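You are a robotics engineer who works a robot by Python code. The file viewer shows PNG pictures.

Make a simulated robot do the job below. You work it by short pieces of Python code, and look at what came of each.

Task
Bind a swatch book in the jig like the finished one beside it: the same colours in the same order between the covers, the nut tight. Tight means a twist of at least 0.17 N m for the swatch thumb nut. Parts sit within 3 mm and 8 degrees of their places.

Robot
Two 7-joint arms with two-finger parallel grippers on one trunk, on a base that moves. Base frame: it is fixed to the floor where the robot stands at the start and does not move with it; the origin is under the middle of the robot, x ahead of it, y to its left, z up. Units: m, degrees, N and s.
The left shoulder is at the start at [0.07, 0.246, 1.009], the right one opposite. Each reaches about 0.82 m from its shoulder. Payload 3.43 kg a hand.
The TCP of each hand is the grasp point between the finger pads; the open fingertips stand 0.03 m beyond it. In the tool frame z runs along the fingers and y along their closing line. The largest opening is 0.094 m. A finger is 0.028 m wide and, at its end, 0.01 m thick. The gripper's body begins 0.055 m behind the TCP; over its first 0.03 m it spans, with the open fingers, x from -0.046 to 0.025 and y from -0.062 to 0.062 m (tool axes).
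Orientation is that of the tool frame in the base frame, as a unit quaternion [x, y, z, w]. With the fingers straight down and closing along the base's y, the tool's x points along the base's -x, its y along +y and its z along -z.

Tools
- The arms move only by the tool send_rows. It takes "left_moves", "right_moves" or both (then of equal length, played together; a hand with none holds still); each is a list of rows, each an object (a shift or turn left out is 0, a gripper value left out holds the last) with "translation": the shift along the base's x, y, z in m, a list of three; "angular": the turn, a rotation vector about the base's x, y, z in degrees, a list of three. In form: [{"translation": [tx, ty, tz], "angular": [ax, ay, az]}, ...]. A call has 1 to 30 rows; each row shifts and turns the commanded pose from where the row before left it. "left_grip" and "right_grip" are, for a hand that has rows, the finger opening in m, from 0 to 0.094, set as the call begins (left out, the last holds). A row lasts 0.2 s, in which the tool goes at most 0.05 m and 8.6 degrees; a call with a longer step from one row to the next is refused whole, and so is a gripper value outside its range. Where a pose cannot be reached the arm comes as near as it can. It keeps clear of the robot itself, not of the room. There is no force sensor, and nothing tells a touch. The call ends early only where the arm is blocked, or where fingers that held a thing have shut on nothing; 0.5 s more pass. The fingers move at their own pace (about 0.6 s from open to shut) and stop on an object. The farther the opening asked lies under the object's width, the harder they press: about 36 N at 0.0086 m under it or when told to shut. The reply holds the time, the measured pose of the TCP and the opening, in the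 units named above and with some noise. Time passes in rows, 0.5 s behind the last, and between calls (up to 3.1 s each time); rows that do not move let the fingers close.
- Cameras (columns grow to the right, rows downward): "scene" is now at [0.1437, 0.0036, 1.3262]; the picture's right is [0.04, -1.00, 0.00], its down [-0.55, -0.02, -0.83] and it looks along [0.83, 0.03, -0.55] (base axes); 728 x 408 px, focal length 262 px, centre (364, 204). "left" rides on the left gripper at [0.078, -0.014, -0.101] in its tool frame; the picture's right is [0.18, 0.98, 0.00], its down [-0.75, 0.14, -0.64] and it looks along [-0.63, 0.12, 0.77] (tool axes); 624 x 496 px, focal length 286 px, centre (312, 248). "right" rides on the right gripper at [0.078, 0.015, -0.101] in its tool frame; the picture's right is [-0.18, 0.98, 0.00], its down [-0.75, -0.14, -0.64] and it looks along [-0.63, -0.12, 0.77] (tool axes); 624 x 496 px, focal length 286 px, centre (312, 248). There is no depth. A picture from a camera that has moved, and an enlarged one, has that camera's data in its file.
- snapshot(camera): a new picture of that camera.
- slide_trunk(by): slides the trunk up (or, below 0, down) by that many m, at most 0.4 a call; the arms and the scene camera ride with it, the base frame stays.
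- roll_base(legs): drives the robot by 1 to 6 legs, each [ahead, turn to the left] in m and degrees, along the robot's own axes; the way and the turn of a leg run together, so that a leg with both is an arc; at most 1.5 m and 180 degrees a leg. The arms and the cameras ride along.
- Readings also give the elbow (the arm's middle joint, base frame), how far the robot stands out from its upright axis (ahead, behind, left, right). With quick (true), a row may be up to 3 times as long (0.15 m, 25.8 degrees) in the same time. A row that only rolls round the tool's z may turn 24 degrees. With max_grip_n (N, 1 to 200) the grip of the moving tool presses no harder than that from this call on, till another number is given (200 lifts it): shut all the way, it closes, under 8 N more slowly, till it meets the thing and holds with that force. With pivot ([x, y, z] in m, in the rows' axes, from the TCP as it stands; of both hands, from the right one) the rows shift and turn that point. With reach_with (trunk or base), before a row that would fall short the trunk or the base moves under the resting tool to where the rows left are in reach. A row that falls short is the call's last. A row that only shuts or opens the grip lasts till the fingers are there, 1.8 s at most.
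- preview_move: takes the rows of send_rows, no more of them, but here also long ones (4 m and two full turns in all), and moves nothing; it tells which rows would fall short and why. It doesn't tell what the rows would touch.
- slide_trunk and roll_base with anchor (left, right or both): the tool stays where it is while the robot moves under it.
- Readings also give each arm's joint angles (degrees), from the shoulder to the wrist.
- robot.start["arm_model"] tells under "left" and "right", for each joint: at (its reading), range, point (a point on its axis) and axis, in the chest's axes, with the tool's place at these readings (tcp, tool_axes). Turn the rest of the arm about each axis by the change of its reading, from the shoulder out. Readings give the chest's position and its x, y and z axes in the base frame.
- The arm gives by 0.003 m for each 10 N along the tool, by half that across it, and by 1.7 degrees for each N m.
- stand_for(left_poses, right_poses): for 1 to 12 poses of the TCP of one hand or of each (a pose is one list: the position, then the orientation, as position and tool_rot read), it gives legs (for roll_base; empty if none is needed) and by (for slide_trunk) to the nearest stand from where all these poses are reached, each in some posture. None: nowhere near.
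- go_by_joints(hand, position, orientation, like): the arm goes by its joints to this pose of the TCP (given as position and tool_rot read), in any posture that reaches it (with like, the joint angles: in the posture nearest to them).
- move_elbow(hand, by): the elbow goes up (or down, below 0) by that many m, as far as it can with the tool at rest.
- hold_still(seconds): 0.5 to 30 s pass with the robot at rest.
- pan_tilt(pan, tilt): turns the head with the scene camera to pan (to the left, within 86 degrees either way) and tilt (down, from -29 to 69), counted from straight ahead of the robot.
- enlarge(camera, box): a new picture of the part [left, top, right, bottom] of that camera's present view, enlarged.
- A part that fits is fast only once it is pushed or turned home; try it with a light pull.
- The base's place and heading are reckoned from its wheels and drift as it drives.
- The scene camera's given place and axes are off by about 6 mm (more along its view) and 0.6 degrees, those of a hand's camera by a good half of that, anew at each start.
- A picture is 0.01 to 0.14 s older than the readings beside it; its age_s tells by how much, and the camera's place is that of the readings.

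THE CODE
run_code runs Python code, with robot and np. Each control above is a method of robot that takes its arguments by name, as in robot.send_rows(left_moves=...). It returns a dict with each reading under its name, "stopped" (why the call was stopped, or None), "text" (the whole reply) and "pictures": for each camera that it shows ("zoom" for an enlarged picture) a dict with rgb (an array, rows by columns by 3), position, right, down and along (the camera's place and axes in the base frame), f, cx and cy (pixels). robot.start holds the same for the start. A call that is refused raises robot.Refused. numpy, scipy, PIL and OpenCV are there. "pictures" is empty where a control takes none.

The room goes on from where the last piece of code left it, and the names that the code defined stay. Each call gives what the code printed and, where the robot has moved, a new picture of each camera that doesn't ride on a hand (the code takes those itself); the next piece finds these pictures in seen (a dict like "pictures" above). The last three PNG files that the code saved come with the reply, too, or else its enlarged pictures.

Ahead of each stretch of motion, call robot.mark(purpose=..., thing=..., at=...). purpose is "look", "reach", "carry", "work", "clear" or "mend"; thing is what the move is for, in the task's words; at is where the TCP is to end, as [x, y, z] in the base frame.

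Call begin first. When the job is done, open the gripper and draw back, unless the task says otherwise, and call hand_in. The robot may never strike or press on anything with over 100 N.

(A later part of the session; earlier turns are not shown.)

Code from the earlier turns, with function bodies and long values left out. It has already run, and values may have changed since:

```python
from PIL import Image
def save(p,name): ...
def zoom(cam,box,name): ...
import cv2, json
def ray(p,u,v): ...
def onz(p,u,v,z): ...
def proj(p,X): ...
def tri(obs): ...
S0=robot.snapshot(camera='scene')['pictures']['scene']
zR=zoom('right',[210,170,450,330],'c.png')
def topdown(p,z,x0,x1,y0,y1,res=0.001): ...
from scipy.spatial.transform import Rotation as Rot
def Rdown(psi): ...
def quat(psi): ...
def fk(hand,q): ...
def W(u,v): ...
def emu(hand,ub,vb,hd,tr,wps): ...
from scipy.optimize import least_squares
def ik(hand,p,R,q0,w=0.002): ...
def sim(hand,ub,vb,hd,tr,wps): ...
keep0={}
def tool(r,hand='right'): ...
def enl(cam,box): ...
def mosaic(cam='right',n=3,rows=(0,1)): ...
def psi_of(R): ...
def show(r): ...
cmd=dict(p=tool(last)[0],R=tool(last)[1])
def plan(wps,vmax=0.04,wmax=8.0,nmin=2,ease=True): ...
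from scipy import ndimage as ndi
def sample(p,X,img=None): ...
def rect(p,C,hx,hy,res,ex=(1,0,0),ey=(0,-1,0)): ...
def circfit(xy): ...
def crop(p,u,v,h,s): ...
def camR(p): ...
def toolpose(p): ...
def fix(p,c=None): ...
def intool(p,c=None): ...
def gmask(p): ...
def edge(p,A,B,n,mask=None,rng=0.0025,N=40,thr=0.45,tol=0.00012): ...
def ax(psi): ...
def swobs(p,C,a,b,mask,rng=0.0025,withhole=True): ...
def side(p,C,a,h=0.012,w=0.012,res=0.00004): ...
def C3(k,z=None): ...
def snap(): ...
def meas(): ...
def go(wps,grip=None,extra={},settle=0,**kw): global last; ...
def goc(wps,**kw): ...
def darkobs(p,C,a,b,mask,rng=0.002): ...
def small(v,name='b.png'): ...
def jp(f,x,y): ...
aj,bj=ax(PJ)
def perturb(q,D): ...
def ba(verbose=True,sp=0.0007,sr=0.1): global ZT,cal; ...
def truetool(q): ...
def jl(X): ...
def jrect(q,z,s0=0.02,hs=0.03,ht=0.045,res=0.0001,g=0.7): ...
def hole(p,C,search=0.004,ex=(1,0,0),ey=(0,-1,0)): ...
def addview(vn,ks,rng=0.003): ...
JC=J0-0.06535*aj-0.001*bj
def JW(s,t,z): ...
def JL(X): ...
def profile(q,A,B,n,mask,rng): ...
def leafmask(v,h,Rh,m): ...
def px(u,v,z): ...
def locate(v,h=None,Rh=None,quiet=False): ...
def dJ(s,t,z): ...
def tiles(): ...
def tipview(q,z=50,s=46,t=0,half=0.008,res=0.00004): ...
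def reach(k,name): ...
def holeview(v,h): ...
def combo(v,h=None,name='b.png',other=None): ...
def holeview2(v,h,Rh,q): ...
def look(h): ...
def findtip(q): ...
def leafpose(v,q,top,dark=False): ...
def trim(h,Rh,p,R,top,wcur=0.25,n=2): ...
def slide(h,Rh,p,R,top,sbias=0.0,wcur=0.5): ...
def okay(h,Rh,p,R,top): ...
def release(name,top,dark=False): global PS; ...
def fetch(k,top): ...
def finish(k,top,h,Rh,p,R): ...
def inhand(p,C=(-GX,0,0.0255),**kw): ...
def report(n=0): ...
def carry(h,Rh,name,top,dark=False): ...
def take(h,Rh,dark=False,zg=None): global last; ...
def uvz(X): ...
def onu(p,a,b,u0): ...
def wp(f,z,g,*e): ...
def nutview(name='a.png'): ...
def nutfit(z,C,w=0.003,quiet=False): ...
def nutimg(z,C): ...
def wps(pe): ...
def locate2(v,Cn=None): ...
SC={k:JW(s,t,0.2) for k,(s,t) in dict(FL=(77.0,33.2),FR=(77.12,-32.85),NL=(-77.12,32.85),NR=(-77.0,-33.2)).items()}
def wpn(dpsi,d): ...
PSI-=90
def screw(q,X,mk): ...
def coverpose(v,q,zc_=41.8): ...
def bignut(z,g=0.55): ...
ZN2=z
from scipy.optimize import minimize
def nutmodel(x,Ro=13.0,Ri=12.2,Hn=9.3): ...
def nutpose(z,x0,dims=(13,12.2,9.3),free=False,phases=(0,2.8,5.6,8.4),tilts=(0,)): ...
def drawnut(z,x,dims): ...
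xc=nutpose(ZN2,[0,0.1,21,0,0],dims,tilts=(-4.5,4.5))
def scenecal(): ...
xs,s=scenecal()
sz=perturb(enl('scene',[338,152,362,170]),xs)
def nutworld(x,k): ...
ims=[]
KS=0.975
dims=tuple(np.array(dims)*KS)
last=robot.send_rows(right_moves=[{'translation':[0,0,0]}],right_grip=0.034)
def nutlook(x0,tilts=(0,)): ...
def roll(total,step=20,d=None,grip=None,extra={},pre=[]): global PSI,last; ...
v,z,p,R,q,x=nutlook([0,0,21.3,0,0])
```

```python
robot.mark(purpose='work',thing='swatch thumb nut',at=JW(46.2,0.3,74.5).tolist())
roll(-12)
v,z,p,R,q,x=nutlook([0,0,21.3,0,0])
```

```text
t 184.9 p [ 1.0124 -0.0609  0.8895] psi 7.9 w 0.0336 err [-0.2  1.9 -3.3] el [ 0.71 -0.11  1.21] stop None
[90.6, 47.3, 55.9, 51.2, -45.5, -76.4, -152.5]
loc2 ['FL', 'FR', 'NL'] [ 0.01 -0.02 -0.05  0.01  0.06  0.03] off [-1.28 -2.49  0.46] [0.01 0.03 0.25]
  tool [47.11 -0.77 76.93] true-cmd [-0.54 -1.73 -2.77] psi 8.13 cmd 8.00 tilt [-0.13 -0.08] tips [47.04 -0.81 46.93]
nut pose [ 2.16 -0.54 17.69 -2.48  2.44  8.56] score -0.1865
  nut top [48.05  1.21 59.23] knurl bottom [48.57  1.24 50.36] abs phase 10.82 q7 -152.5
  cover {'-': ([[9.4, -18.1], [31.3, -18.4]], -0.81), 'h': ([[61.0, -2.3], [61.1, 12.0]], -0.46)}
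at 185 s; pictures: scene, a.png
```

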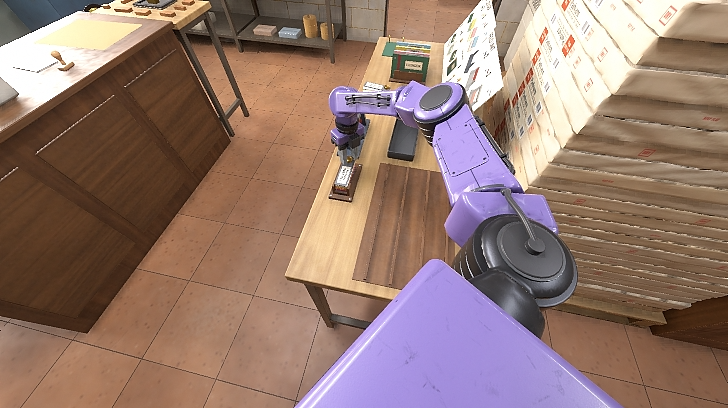

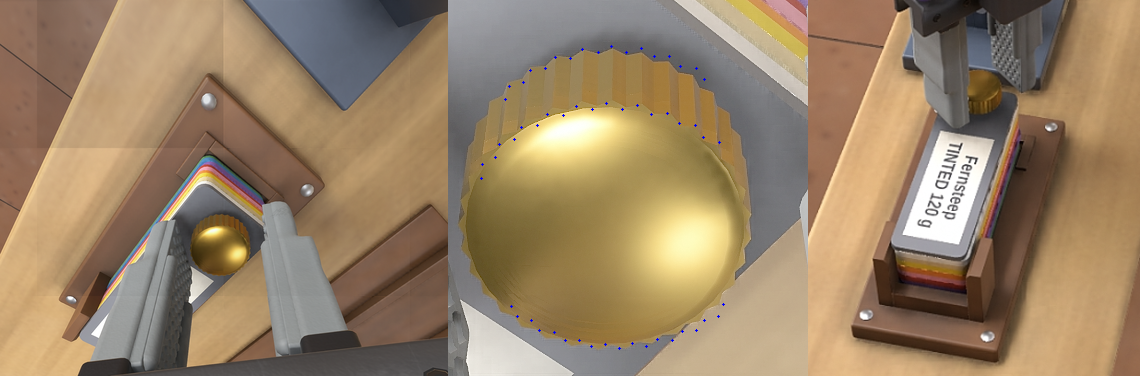

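```python
x=nutpose(z,[1.0,-1.5,20.4,0,0],dims)
go([(cmd['p']+dJ(-0.7,0.5,0.6),cmd['R'])],nmin=1)
last=robot.send_rows(right_moves=[{'translation':[0,0,0]}],right_grip=0.0,max_grip_n=25); report()
v,z,p,R,q,x=nutlook([1.3,0.2,20.6,0,0]); XG=x.copy()
```

```text
nut pose [ 1.48 -1.24 18.96  1.4   2.32  3.04] score -0.3469
t 185.5 p [ 1.0147 -0.061   0.8908] psi 8.0 w 0.0336 err [ 2.3  0.9 -2.6] el [ 0.71 -0.11  1.21] stop None
t 186.0 p [ 1.0148 -0.0611  0.8908] psi 8.0 w 0.0241 err [ 2.4  0.9 -2.6] el [ 0.71 -0.11  1.21] stop None
loc2 ['FL', 'FR', 'NL'] [ 0.01  0.01 -0.01 -0.02  0.02  0.  ] off [-3.77 -1.32  0.04] [0.01 0.03 0.02]
  tool [46.24  0.21 77.77] true-cmd [-0.71 -1.25 -2.53] psi 8.00 cmd 8.00 tilt [-0.04 -0.03] tips [46.22  0.2  47.77]
nut pose [ 1.28  0.66 19.52  1.31  2.42  3.15] score -0.3474
  nut top [47.56  0.76 58.25] knurl bottom [47.64  1.17 49.38] abs phase 4.84 q7 -152.3
  cover {'-': ([[17.1, -19.4], [28.8, -19.6]], -1.16), 'h': ([[62.5, 6.5], [62.6, 12.0]], -1.26)}
at 186 s; pictures: scene, a.png
```

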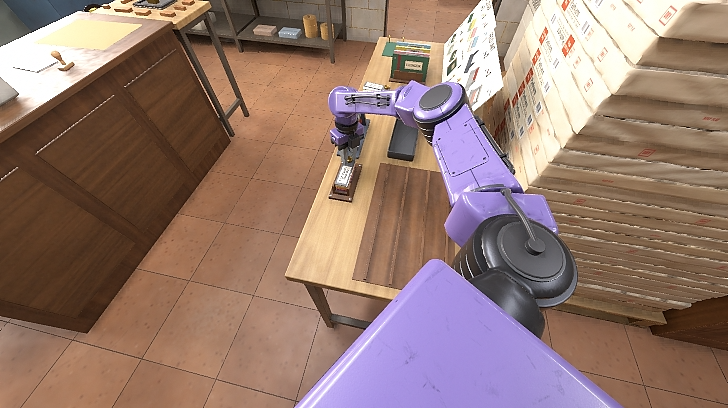

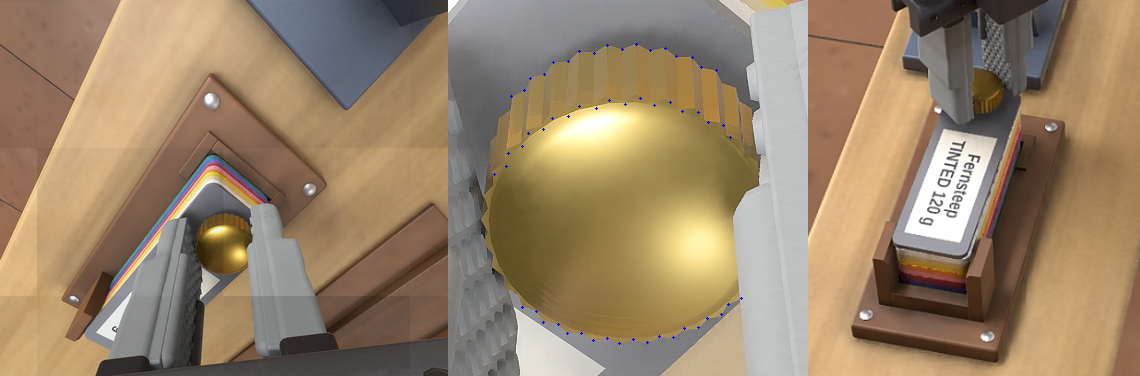

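```python
im,_=rect(q,JW(10,0,41.8),0.075,0.034,0.00014,-aj,-bj); im=np.ascontiguousarray((255*(im/255.)**0.9).astype(np.uint8))
def P2(s,t): return (int(round(536+(s-10)/0.14)),int(round(243-t/0.14)))
cv2.rectangle(im,P2(-60,20),P2(60,-20),(0,255,255),1)
Image.fromarray(im).save('a.png'); save(enl('right',[260,90,364,173]),'b.png')
```

```text
at 186 s; pictures: a.png, b.png
```

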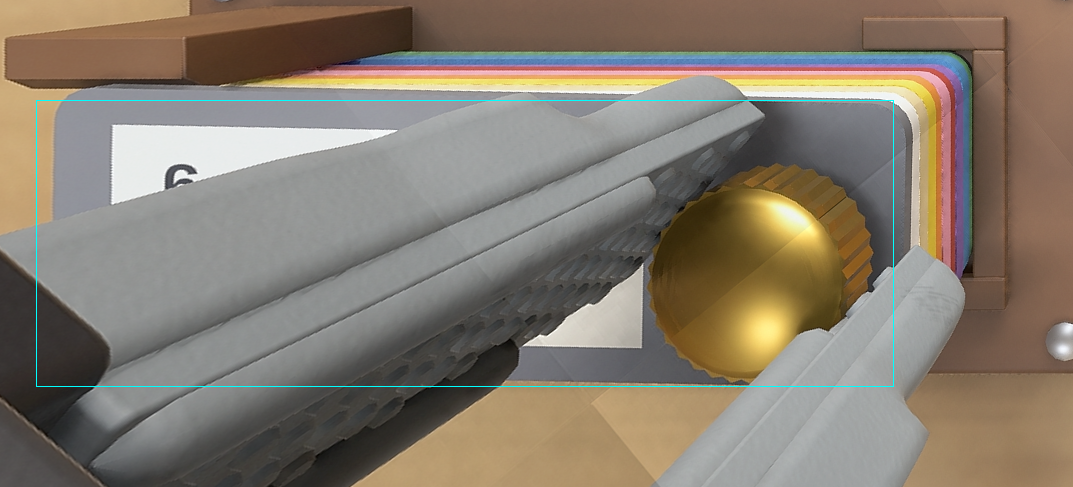

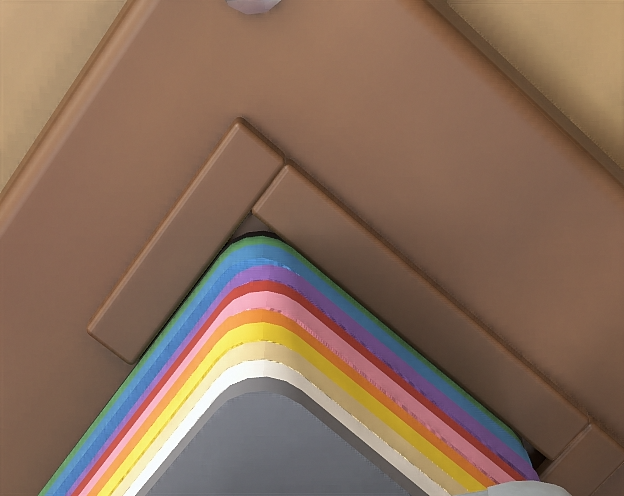

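```python
ZG0=z
roll(-120,step=16,d=dJ(-0.9,-0.6,-1.5))
v,z,p,R,q,x=nutlook([1.3,0.3,20.6,0,0])
```

```text
t 188.4 p [ 1.0111 -0.0632  0.8925] psi 247.5 w 0.0244 err [-0.3 -1.4  0.6] el [ 0.72 -0.09  1.24] stop None
[98.5, 42.7, 36.7, 52.3, -32.3, -69.3, -37.7]
loc2 ['FR', 'NR'] [-0.03 -0.09  0.03  0.06] off [-0.62  1.07 -1.81] [-0.   -0.01  0.13]
  tool [45.49 -0.01 77.64] true-cmd [-0.56 -0.88 -1.16] psi 247.63 cmd 248.00 tilt [0.07 0.01] tips [45.53 -0.01 47.64]
nut pose [ 1.07  0.4  20.15  0.2   0.1   2.65] score -0.4190
  nut top [45.5  -1.16 57.49] knurl bottom [45.54 -1.16 48.6 ] abs phase 8.73 q7 -37.7
  cover {'+': ([[-50.0, 20.8], [36.5, 19.7]], -0.75), '-': ([[-50.0, -19.0], [48.1, -21.2]], -1.32)}
at 188 s; pictures: scene, a.png
```

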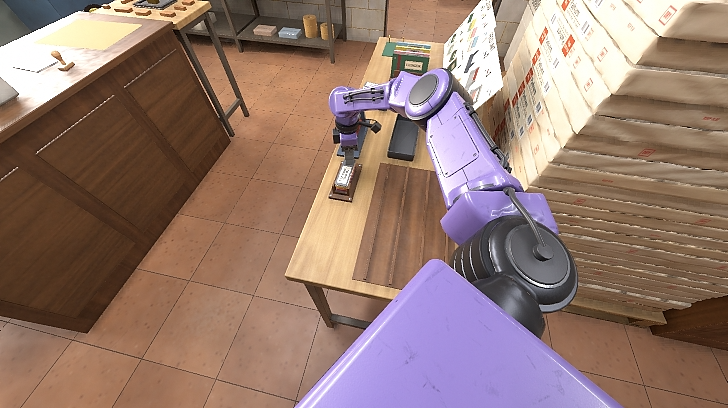

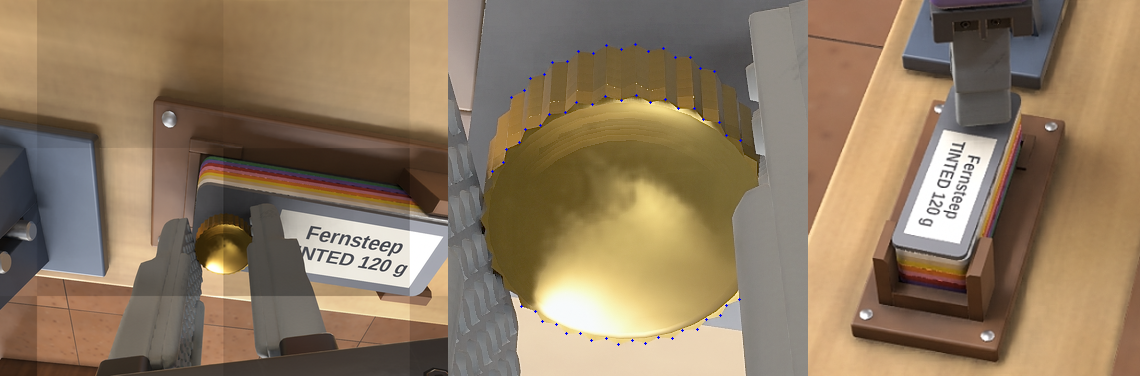

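```python
roll(-110,step=17,d=dJ(0.4,0.5,-1.5))
v,z,p,R,q,x=nutlook([1.1,0.4,20.2,0,0])
OFF=np.array([1.0,-1.6,0.3])*1e-3; pp,RR,qq=locate(v); OFF=np.array([-0.5,-1.2,-0.5])*1e-3
```

```text
t 190.5 p [ 1.0094 -0.0606  0.8917] psi 137.9 w 0.0244 err [-2.6  1.   1.3] el [ 0.73 -0.07  1.25] stop None
[102.8, 35.1, 18.2, 51.7, -14.2, -63.8, 63.6]
loc2 [] [] off [-0.5 -1.2 -0.5] [0. 0. 0.]
  tool [44.25 -0.82 78.06] true-cmd [-2.2  -2.18  0.76] psi 137.87 cmd 138.00 tilt [-0.15  0.02] tips [44.17 -0.81 48.06]
nut pose [ 1.14  0.42 20.06  0.2   0.07 13.92] score -0.4537
  nut top [43.06 -0.38 57.99] knurl bottom [43.03 -0.41 49.11] abs phase 0.20 q7 63.6
  cover {'+': ([[-30.6, 20.7], [27.5, 19.3]], -1.35), '-': ([[-37.1, -19.3], [27.5, -20.9]], -1.38)}
loc off [ 0.78 -1.85  0.18] [-0.  0. -0.] {'T2': 0.0}
  tool [45.63 -0.46 78.74] true-cmd [-0.82 -1.83  1.44] psi 137.87
at 190 s; pictures: scene, a.png
```

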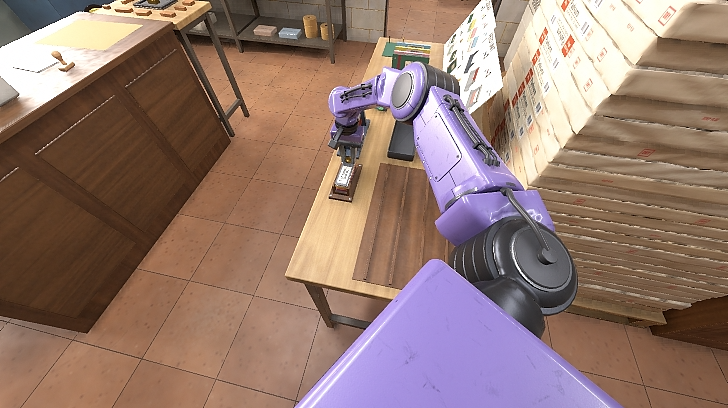

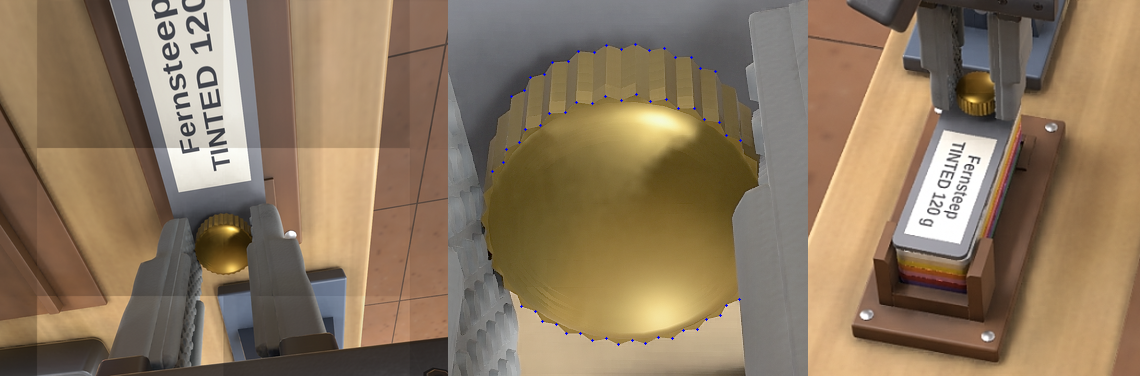

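```python
xs,s=scenecal()
sz=perturb(enl('scene',[334,150,366,172]),xs); save(sz,'a.png')
k=keep0['book']; u=proj(k,onz(S0,460.5,151.5,0.86)); print(u)
cr=k['rgb'][int(u[1])-45:int(u[1])+35,int(u[0])-90:int(u[0])+50].astype(np.uint8); Image.fromarray(cv2.resize(cr,None,fx=5,fy=5,interpolation=cv2.INTER_CUBIC)).save('b.png')
cr=keep0['nut']['rgb'][165:245,310:410].astype(np.uint8); c2=zR['rgb'][310:390,20:120].astype(np.uint8)
Image.fromarray(cv2.resize(np.hstack([cr,c2]),None,fx=4,fy=4,interpolation=cv2.INTER_CUBIC)).save('c.png')
```

```text
['FR', 'NL', 'NR'] [-0.1 -0.1  0.4  0.1 -0.3 -0.   0.4 -0.6 -0.8 -0.9  0.2  0.1]
[414.8313 177.0911]
at 190 s; pictures: a.png, b.png, c.png
```

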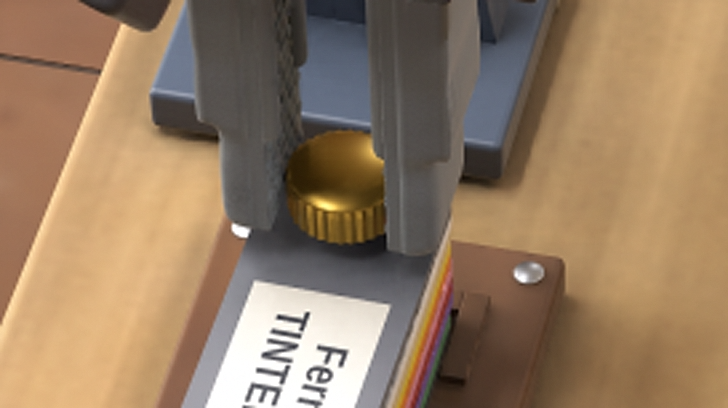

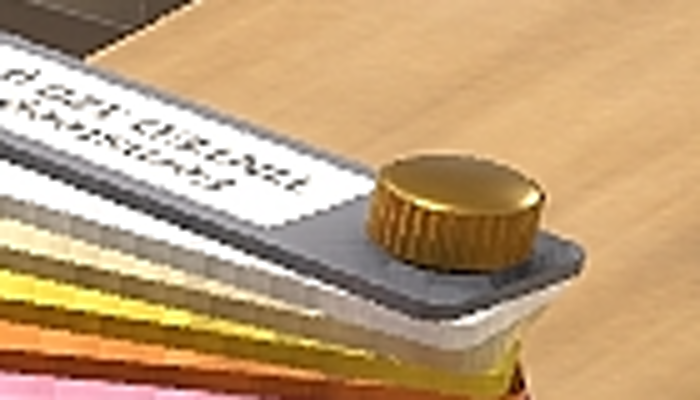

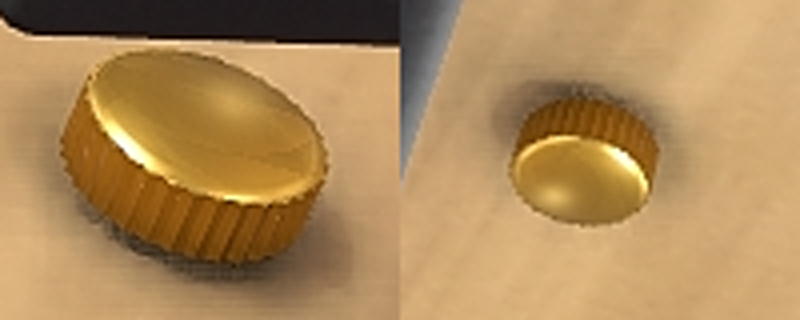

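```python
def scenenut():
    return perturb(enl('scene',[334,150,366,172]),xs)
SN0=sz
A_,B_=JL(onz(sz,254,281,JC[2]+0.042)),JL(onz(sz,390,304,JC[2]+0.042)); print(A_,B_,[ (zz,np.round(JL(onz(sz,336,243,JC[2]+zz/1000)),1)) for zz in (45,47,49)])
roll(-100,step=17)
v,z,p,R,q,x=nutlook([1.1,0.4,20.1,0,0]); SN1=scenenut(); save(SN1,'b.png')
```

```text
[23.184  14.8391 42.    ] [ 23.0663 -14.9981  42.    ] [(45, array([35. , -0.3, 45. ])), (47, array([33.2, -0.8, 47. ])), (49, array([31.3, -1.4, 49. ]))]
t 192.3 p [ 1.0124 -0.0606  0.8902] psi 37.6 w 0.0244 err [ 0.4  1.  -0.2] el [ 0.73 -0.03  1.26] stop None
[104.7, 26.0, -0.4, 51.9, 8.7, -60.2, 153.2]
loc2 ['FL', 'FR', 'NL'] [ 0.01 -0.02 -0.06 -0.01  0.06  0.04] off [-2.18 -1.72 -0.46] [0.02 0.03 0.27]
  tool [45.89 -0.44 76.7 ] true-cmd [-0.56 -1.8  -0.6 ] psi 37.84 cmd 38.00 tilt [-0.03  0.25] tips [45.87 -0.31 46.7 ]
nut pose [ 1.2   0.42 19.97  0.02 -0.06  2.6 ] score -0.5156
  nut top [46.51  0.76 56.73] knurl bottom [46.5   0.79 47.85] abs phase 1.49 q7 153.2
  cover {'+': ([[-35.8, 22.7], [52.0, 20.7]], -1.32)}
at 192 s; pictures: scene, a.png, b.png
```

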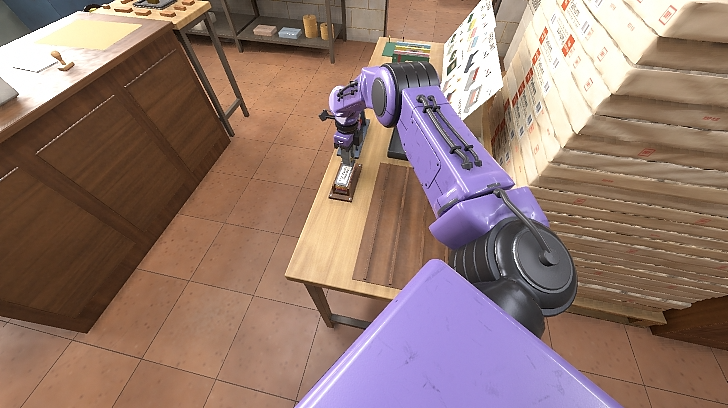

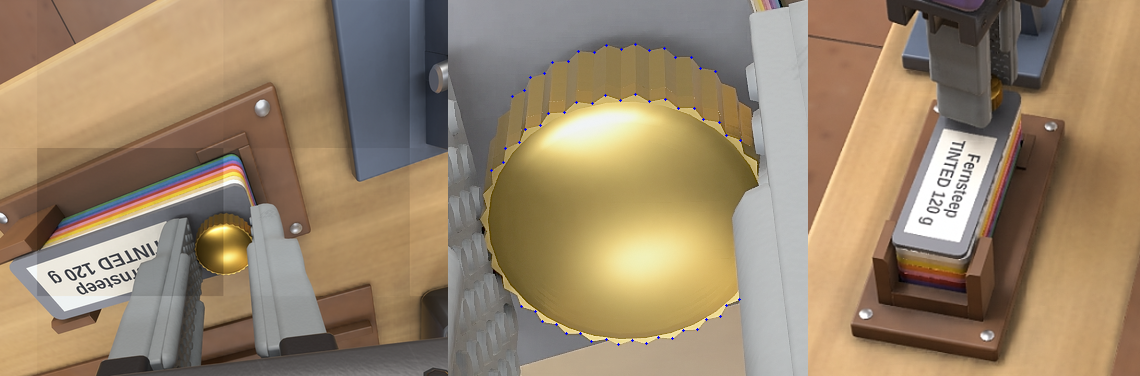

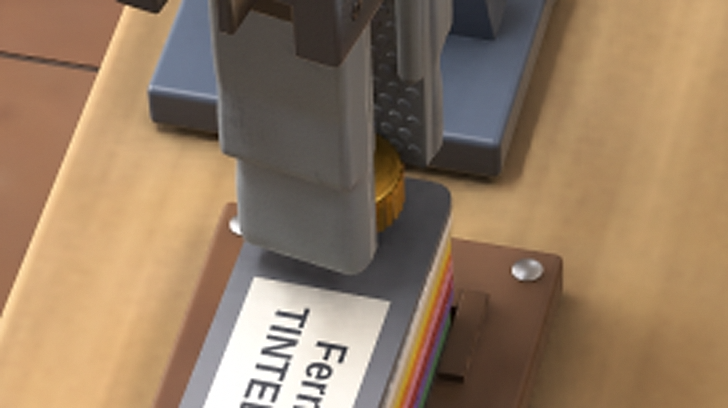

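```python
ZG1=z
def nutscan(z,x0,zs_):
    q=intool(z); g=np.log(z['rgb'].astype(float)+15); s=1.2
    GS=np.stack([ndi.gaussian_filter(g,(s,s,0),order=o) for o in((0,1,0),(1,0,0))],-1).reshape(*g.shape[:2],6).astype(np.float32)
    def sc(y,zz):
        A,B=nutmodel(np.r_[y[:2],zz,y[2:]],*dims); a,b=proj(q,A),proj(q,B); d=b-a; n=np.c_[-d[:,1],d[:,0]]/np.linalg.norm(d,axis=1)[:,None]
        pts=(a[:,None]+d[:,None]*np.linspace(0.2,0.8,4)[None,:,None]-0.5)
        G=np.stack([ndi.map_coordinates(GS[...,c],[pts[...,1],pts[...,0]],order=1) for c in range(6)],-1).reshape(len(a),4,3,2)
        al=np.linalg.norm((G*n[:,None,None,:]).sum(-1),axis=-1); mag=np.sqrt((G**2).sum((-1,-2)))+1e-6
        return -np.mean(np.sqrt(al)*(al/mag)**6)
    for zz in zs_:
        y=np.r_[x0[0]-0.62*(zz-x0[2]),x0[1]-0.12*(zz-x0[2]),x0[3:]]
        for i in range(2): r=minimize(sc,y,args=(zz,),method='Nelder-Mead',options=dict(initial_simplex=np.vstack([y,y+np.diag([.1,.1,.6,.6,.4])]),xatol=0.005,fatol=1e-6)); y=r.x
        print(zz,np.round(y,2),round(r.fun,4))
nutscan(ZG0,XG,[19,19.5,20,20.5,21,21.5]); print(); nutscan(ZG1,x,[19,19.5,20,20.5,21])
Image.fromarray(np.hstack([bignut(ZG0,0.9),bignut(ZG1,0.9)])).save('a.png')
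```

```text
19 [1.53 0.66 0.63 2.98 2.94] -0.3414
19.5 [1.29 0.66 1.31 2.44 3.15] -0.3474
20 [1.04 0.63 1.51 1.94 3.23] -0.3429
20.5 [0.79 0.59 2.12 1.73 3.4 ] -0.3286
21 [0.55 0.56 2.82 1.74 3.83] -0.3115
21.5 [ 0.39  0.28  0.72 -0.1   2.74] -0.3086

19 [ 1.75  0.54 -0.07  0.64  2.54] -0.4644
19.5 [ 1.47  0.48 -0.05  0.3   2.57] -0.5039
20 [ 1.18  0.42  0.03 -0.09  2.61] -0.5156
20.5 [ 0.9   0.36  0.16 -0.48  2.58] -0.4991
21 [ 0.61  0.3   0.23 -0.93  2.57] -0.4635
at 192 s; pictures: a.png
```

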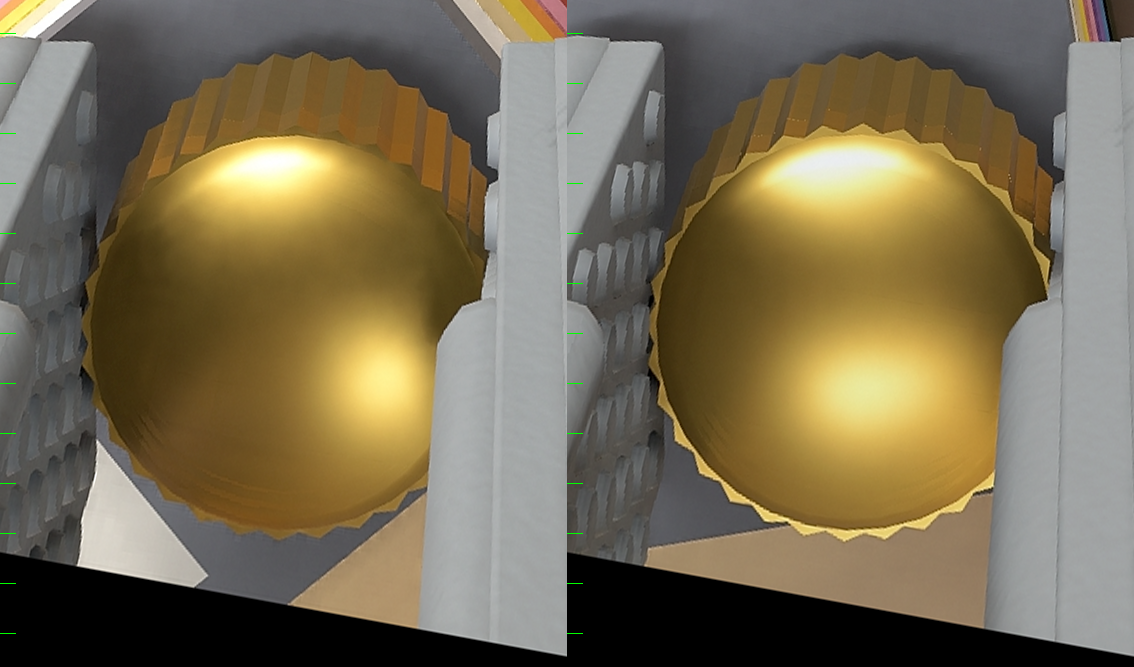

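```python
go([(cmd['p']+dJ(0,0,1.8),cmd['R'])],nmin=1,grip=0.034)
v,z,p,R,q,x=nutlook([1.2,0.4,20.0,0,0]); ZF1=(z,p,R)
roll(345,step=23.9)
v,z,p,R,q,x=nutlook([1.5,0,20.0,0,0]); ZF2=(z,p,R)
```

```text
t 193.2 p [ 1.0121 -0.0604  0.8904] psi 37.7 w 0.0342 err [ 0.1  1.3 -1.8] el [ 0.73 -0.03  1.27] stop None
loc2 ['FL', 'NL'] [-0.01 -0.02  0.02  0.03] off [-2.35 -2.24 -0.35] [-0.01  0.02  0.03]
  tool [45.44 -0.87 76.97] true-cmd [-1.01 -2.24 -2.13] psi 37.73 cmd 38.00 tilt [-0.06  0.2 ] tips [45.41 -0.76 46.97]
nut pose [ 1.74  0.78 20.18  0.02 -0.07  2.71] score -0.5126
  nut top [46.5   0.77 56.8 ] knurl bottom [46.49  0.79 47.91] abs phase 1.27 q7 153.1
  cover {'+': ([[-38.4, 22.7], [52.0, 20.6]], -1.32)}
t 196.9 p [ 1.0107 -0.0594  0.8908] psi 22.6 w 0.0342 err [-1.2  2.3 -1.4] el [ 0.71 -0.11  1.21] stop None
[89.4, 47.9, 58.3, 51.8, -47.4, -76.7, -166.5]
loc2 ['FL', 'FR', 'NL'] [ 0.05  0.07 -0.07 -0.05  0.02 -0.  ] off [-0.75 -2.74 -2.09] [0.01 0.   0.02]
  tool [45.26 -0.28 75.62] true-cmd [-1.19 -1.65 -3.48] psi 22.64 cmd 23.00 tilt [-0.01 -0.14] tips [45.26 -0.35 45.62]
nut pose [ 1.66  0.73 18.69  0.04  0.2  10.1 ] score -0.4241
  nut top [46.64  0.86 56.93] knurl bottom [46.65  0.87 48.04] abs phase 1.28 q7 -166.5
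  cover {'+': ([[-50.0, 21.9], [52.0, 20.6]], -0.73), '-': ([[19.7, -19.5], [43.0, -20.1]], -1.45), 'h': ([[61.5, 4.7], [61.7, 12.0]], -1.34)}
at 197 s; pictures: scene, a.png
```

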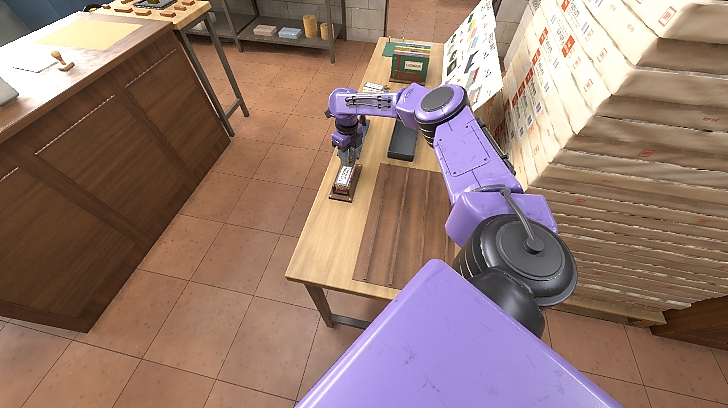

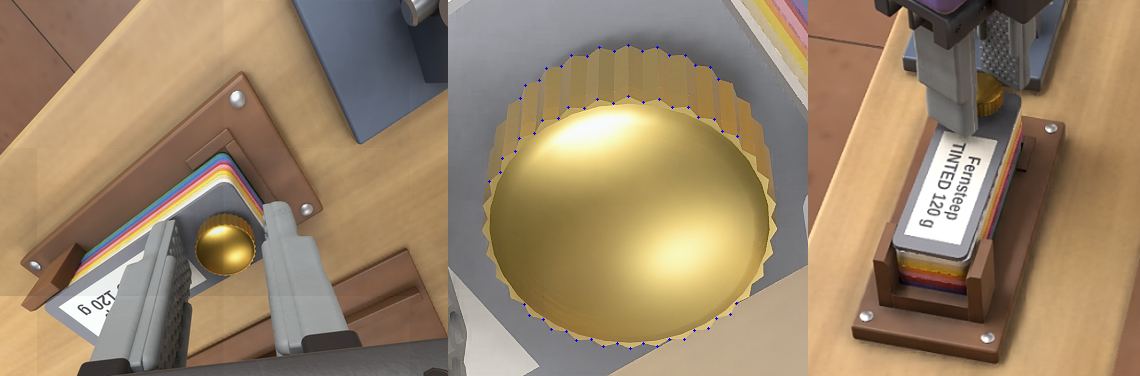

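```python
go([(cmd['p']+dJ(0.2,-0.1,2.3),cmd['R'])],nmin=1)
v,z,p,R,q,x=nutlook([1.5,0.5,21.0,0,0])
last=robot.send_rows(right_moves=[{'translation':[0,0,0]}],right_grip=0.0,max_grip_n=25); report()
v,z,p,R,q,x=nutlook([x[0],0.4,x[2]-0.5,0,0])
go([(cmd['p']+dJ(0,0,-6.5),cmd['R'])],nmin=3,settle=0)
v,z,p,R,q,x=nutlook(x); print(last['right_joint angles'])
```

```text
t 197.6 p [ 1.0123 -0.0613  0.8922] psi 22.6 w 0.0342 err [ 0.3  0.6 -2.3] el [ 0.7  -0.11  1.21] stop None
loc2 ['FL', 'FR', 'NL'] [ 0.03  0.01 -0.04 -0.01  0.02  0.01] off [-2.61 -2.33 -0.71] [-0.    0.02  0.03]
  tool [46.1 -1.6 78.4] true-cmd [-0.55 -2.87 -3.  ] psi 22.58 cmd 23.00 tilt [-0.02  0.06] tips [46.09 -1.57 48.4 ]
nut pose [ 2.27 -0.42 21.56  0.11  0.13 10.1 ] score -0.4153
  nut top [46.7   0.65 56.84] knurl bottom [46.7   0.68 47.96] abs phase 1.24 q7 -166.2
  cover {'+': ([[-50.0, 21.8], [52.0, 20.4]], -0.76), 'h': ([[61.5, 2.0], [61.8, 11.7]], -1.45)}
t 198.9 p [ 1.0127 -0.0609  0.8922] psi 22.5 w 0.0235 err [ 0.6  1.  -2.3] el [ 0.7  -0.11  1.21] stop None
loc2 ['FL', 'FR', 'NL'] [ 0.02  0.01 -0.03 -0.01  0.03  0.01] off [-2.63 -2.42 -0.43] [0.   0.02 0.03]
  tool [46.15 -1.18 78.68] true-cmd [-0.5  -2.45 -2.72] psi 22.58 cmd 23.00 tilt [0.05 0.01] tips [46.17 -1.18 48.68]
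nut pose [ 1.81  0.41 21.84  0.09  0.12 -1.26] score -0.3985
  nut top [47.32  0.28 56.84] knurl bottom [47.32  0.3  47.96] abs phase 1.35 q7 -166.2
  cover {'+': ([[-48.7, 22.0], [52.0, 20.2]], -1.0)}
t 199.9 p [ 1.0118 -0.0609  0.8917] psi 22.4 w 0.0235 err [-0.3  1.   3.7] el [ 0.71 -0.11  1.21] stop None
loc2 ['FL', 'FR', 'NL'] [ 0.01  0.01 -0.06 -0.03  0.07  0.02] off [-1.78 -2.25  0.01] [0.02 0.03 0.13]
  tool [46.01 -1.13 78.6 ] true-cmd [-0.64 -2.39  3.7 ] psi 22.52 cmd 23.00 tilt [0.22 0.08] tips [46.13 -1.09 48.6 ]
nut pose [ 1.81  0.41 21.81  0.15 -0.01 -1.31] score -0.3964
  nut top [47.26  0.36 56.8 ] knurl bottom [47.27  0.38 47.92] abs phase 1.33 q7 -166.5
  cover {'+': ([[-48.7, 22.0], [52.0, 20.3]], -1.0)}
[89.6, 47.8, 58.1, 51.5, -47.3, -76.7, -166.5]
at 200 s; pictures: scene, a.png
```

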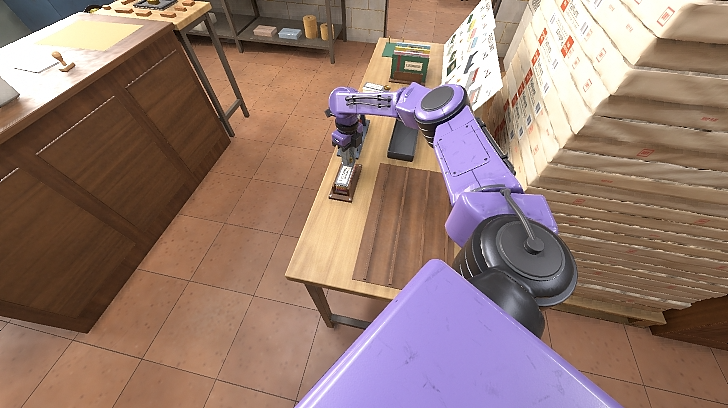

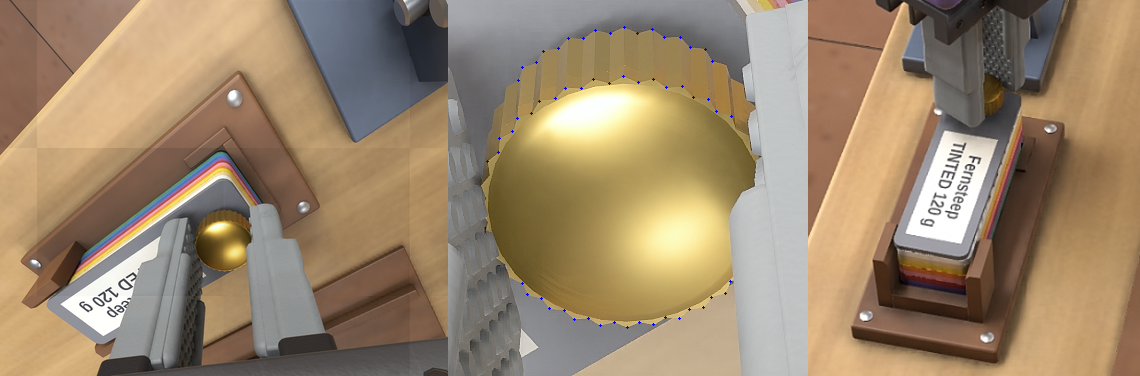

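```python
roll(-89,step=16.5,d=dJ(-0.6,-0.2,0))
v,z,p,R,q,x=nutlook(x)
```

```text
t 201.7 p [ 1.0119 -0.0615  0.8917] psi 293.9 w 0.0236 err [0.4 0.2 3.7] el [ 0.71 -0.11  1.22] stop None
[93.6, 45.7, 48.1, 51.6, -40.9, -72.8, -80.7]
loc2 ['FL', 'FR', 'NR'] [ 0.01 -0.02 -0.03 -0.04  0.03  0.06] off [-1.02 -0.71 -1.35] [-0.01 -0.01  0.14]
  tool [45.87  0.11 77.21] true-cmd [-0.18 -0.96  2.31] psi 294.01 cmd 294.00 tilt [0.2  0.16] tips [45.98  0.19 47.21]
nut pose [ 1.25  0.26 22.06 -0.46  0.41  7.94] score -0.4298
  nut top [46.98 -0.58 55.15] knurl bottom [47.04 -0.65 46.27] abs phase 4.82 q7 -80.7
  cover {'+': ([[9.4, 19.4], [23.6, 19.2]], -0.98), 'h': ([[62.5, -12.0], [62.7, 2.3]], -0.93)}
at 202 s; pictures: scene, a.png
```

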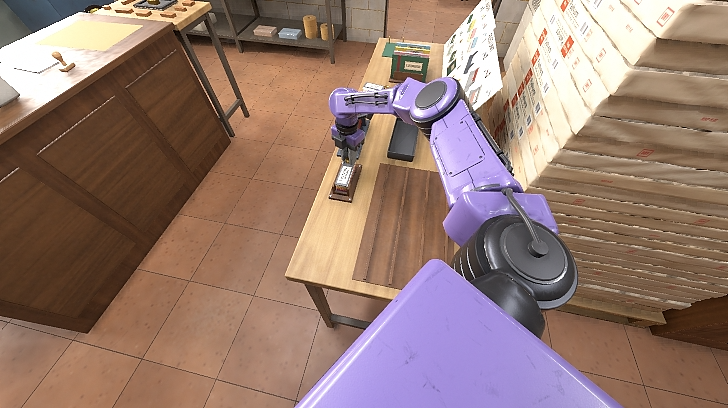

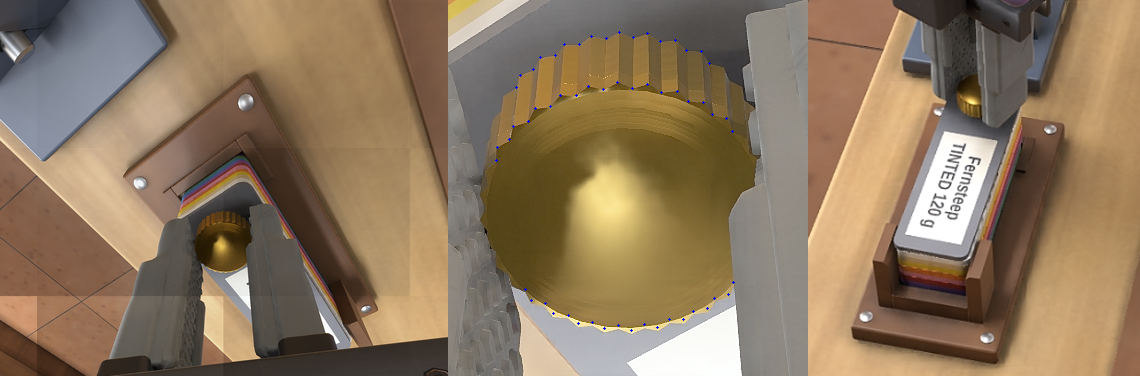

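```python
ZH=[(z,p,R,x)]; SN2=scenenut()
roll(-94,step=16,d=dJ(-0.3,0.3,-0.3))
v,z,p,R,q,x=nutlook(x); ZH.append((z,p,R,x)); SN3=scenenut()
Image.fromarray(np.hstack([SN0['rgb'][:,180:580],SN2['rgb'][:,180:580],SN3['rgb'][:,180:580]]).astype(np.uint8)).save('b.png')
```

```text
t 203.8 p [ 1.011  -0.0625  0.8903] psi 199.9 w 0.0236 err [-0.5 -1.3  2.6] el [ 0.72 -0.09  1.24] stop None
[100.0, 40.3, 30.4, 52.1, -27.3, -66.5, 7.4]
loc2 ['FR'] [-0.01 -0.01] off [ 0.79 -0.31 -0.27] [ 0.01 -0.01  0.01]
  tool [47.06  0.42 76.97] true-cmd [ 1.31 -0.95  2.37] psi 199.90 cmd 200.00 tilt [0.29 0.13] tips [47.21  0.49 46.98]
nut pose [ 1.75  0.38 20.75 -0.37  0.53  7.72] score -0.3890
  nut top [46.   -0.9  56.22] knurl bottom [45.96 -0.92 47.34] abs phase 0.93 q7 7.4
  cover {'+': ([[-50.0, 21.2], [10.7, 20.0]], -1.21), '-': ([[-48.7, -18.8], [46.8, -20.8]], -1.22)}
at 204 s; pictures: scene, a.png, b.png
```

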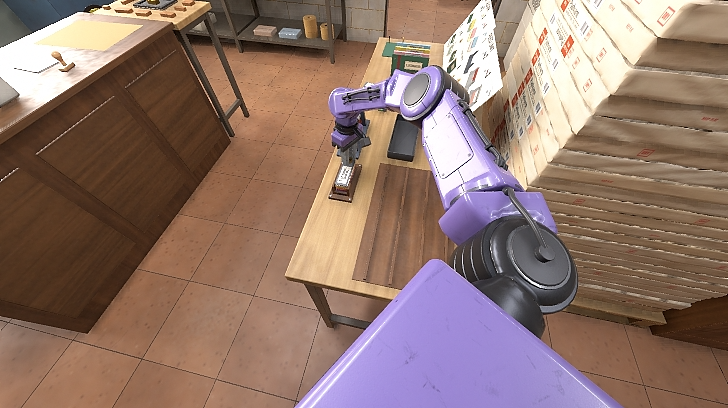

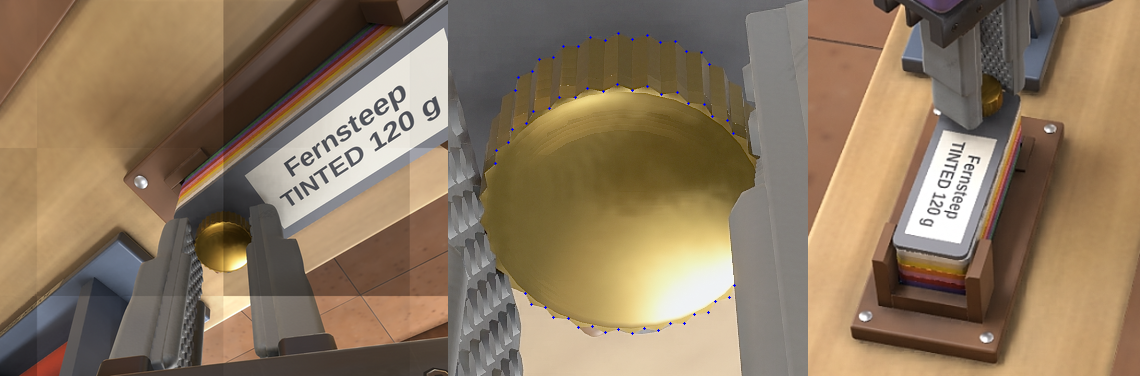

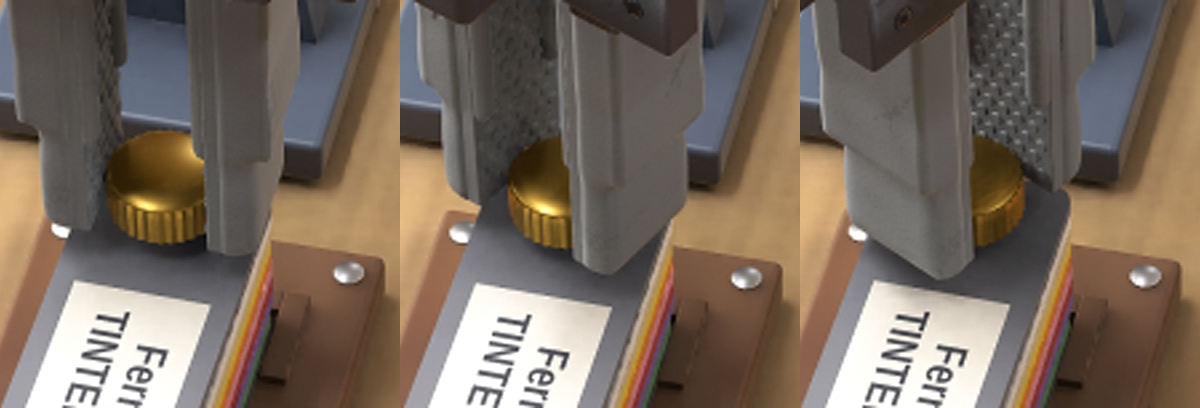

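```python
roll(-174,step=19,d=dJ(0,0,-0.3))
v,z,p,R,q,x=nutlook([1.7,0.4,21,0,0]); ZH.append((z,p,R,x))
```

```text
t 206.4 p [ 1.0118 -0.0592  0.8903] psi 26.2 w 0.0236 err [0.3 2.  2.9] el [ 0.73 -0.03  1.26] stop None
[104.5, 25.9, -0.4, 51.8, 8.4, -60.2, 164.8]
loc2 ['FL', 'FR', 'NL'] [ 0.01 -0.01 -0.06 -0.02  0.05  0.04] off [-1.92 -3.07 -1.04] [0.01 0.02 0.22]
  tool [45.5  -0.67 76.23] true-cmd [-0.25 -2.04  1.93] psi 26.45 cmd 26.00 tilt [0.21 0.03] tips [45.61 -0.66 46.23]
nut pose [ 1.78  0.43 20.36  0.32  0.04  7.44] score -0.4625
  nut top [46.64  0.83 55.87] knurl bottom [46.63  0.86 46.99] abs phase 7.76 q7 164.8
  cover {'+': ([[-50.0, 22.1], [52.0, 20.7]], -0.81)}
at 206 s; pictures: scene, a.png
```

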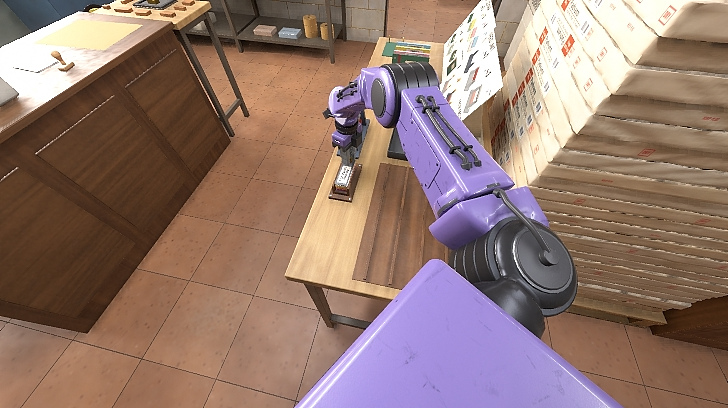

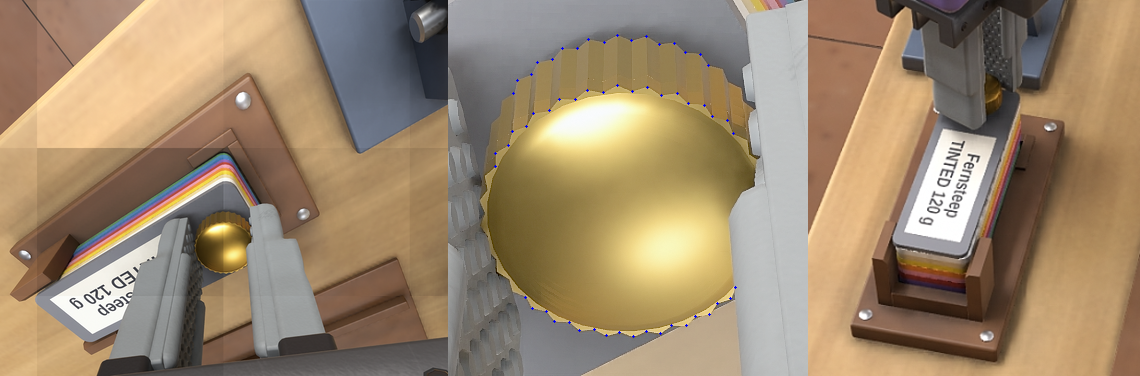

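```python
def rewind(zn,lift):
    global last
    go([(cmd['p']+dJ(0,0,lift),cmd['R'])],nmin=1)
    go([(JW(46.1,1.4,zn+21.3+3.2),cmd['R'])],nmin=1,grip=0.034)
    roll(383-PSI,step=23.9)
    v,z,p,R,q,x=nutlook([1.7,0.6,21.2,0,0])
    assert abs(x[0]-1.3)<1.6 and abs(x[1]-0.4)<1.6 and 19.3<x[2]<22.8
    last=robot.send_rows(right_moves=[{'translation':[0,0,0]}],right_grip=0.0,max_grip_n=20); report()
    return nutlook([x[0],0.4,x[2],0,0])
v,z,p,R,q,x=rewind(55.87,3.5)
roll(-120,step=19,d=dJ(-0.2,0,-4.5))
v,z,p,R,q,x=nutlook(x)
```

```text
t 206.8 p [ 1.0118 -0.0587  0.8904] psi 26.1 w 0.0236 err [ 0.4  2.5 -0.5] el [ 0.73 -0.03  1.26] stop None
t 207.6 p [ 1.0114 -0.0593  0.8909] psi 26.2 w 0.0337 err [-0.3  2.1 -2.6] el [ 0.73 -0.03  1.27] stop None
t 211.3 p [ 1.0126 -0.0596  0.8921] psi 22.8 w 0.0337 err [ 0.9  1.8 -1.3] el [ 0.71 -0.11  1.22] stop None
[89.9, 47.9, 57.8, 52.1, -47.3, -76.8, -166.4]
loc2 ['FL', 'FR', 'NL'] [ 0.07  0.14 -0.03 -0.04 -0.02 -0.04] off [-2.14 -2.69 -1.01] [-0.    0.01 -0.05]
  tool [45.72 -0.06 78.03] true-cmd [-0.38 -1.46 -2.34] psi 22.79 cmd 23.00 tilt [ 0.08 -0.04] tips [45.76 -0.08 48.03]
nut pose [ 1.62 -0.19 22.    0.09  0.1   3.99] score -0.4506
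  nut top [46.27  1.47 56.03] knurl bottom [46.28  1.48 47.15] abs phase 7.54 q7 -166.4
  cover {'+': ([[-50.0, 22.0], [52.0, 21.2]], -0.44), 'h': ([[61.1, 4.7], [61.1, 11.1]], -0.55)}
t 212.1 p [ 1.0128 -0.0596  0.8921] psi 22.9 w 0.0239 err [ 1.1  1.8 -1.4] el [ 0.71 -0.11  1.21] stop None
loc2 ['FL', 'FR', 'NL'] [ 0.02  0.01 -0.06 -0.03  0.04  0.03] off [-2.4  -2.59 -1.05] [0.01 0.02 0.07]
  tool [45.66 -0.1  77.94] true-cmd [-0.44 -1.5  -2.43] psi 22.98 cmd 23.00 tilt [ 0.07 -0.08] tips [45.69 -0.14 47.94]
nut pose [ 1.59  0.4  22.07  0.2   0.14  4.72] score -0.4324
  nut top [46.73  1.14 55.87] knurl bottom [46.72  1.16 46.98] abs phase 7.01 q7 -166.6
  cover {'+': ([[-47.4, 21.9], [52.0, 21.0]], -0.52)}
t 214.2 p [ 1.0126 -0.0619  0.89  ] psi 262.9 w 0.0236 err [ 1.1 -0.6  1. ] el [ 0.71 -0.1   1.23] stop None
[96.9, 43.8, 40.7, 52.0, -35.5, -70.6, -51.6]
loc2 ['FL', 'FR', 'NR'] [ 0.02 -0.01 -0.06 -0.04  0.05  0.04] off [-1.26  0.16  0.22] [0.01 0.01 0.13]
  tool [45.88  0.85 77.1 ] true-cmd [-0.02 -0.55  1.23] psi 263.03 cmd 263.00 tilt [0.09 0.14] tips [45.92  0.93 47.1 ]
nut pose [ 1.6   0.4  21.83 -0.32 -0.08  5.25] score -0.4021
  nut top [46.49 -0.63 55.27] knurl bottom [46.46 -0.63 46.39] abs phase 10.29 q7 -51.6
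  cover {'-': ([[-50.0, -19.4], [48.1, -20.4]], -0.58), 'h': ([[60.9, -12.0], [61.0, -7.1]], -0.61)}
at 214 s; pictures: scene, a.png
```

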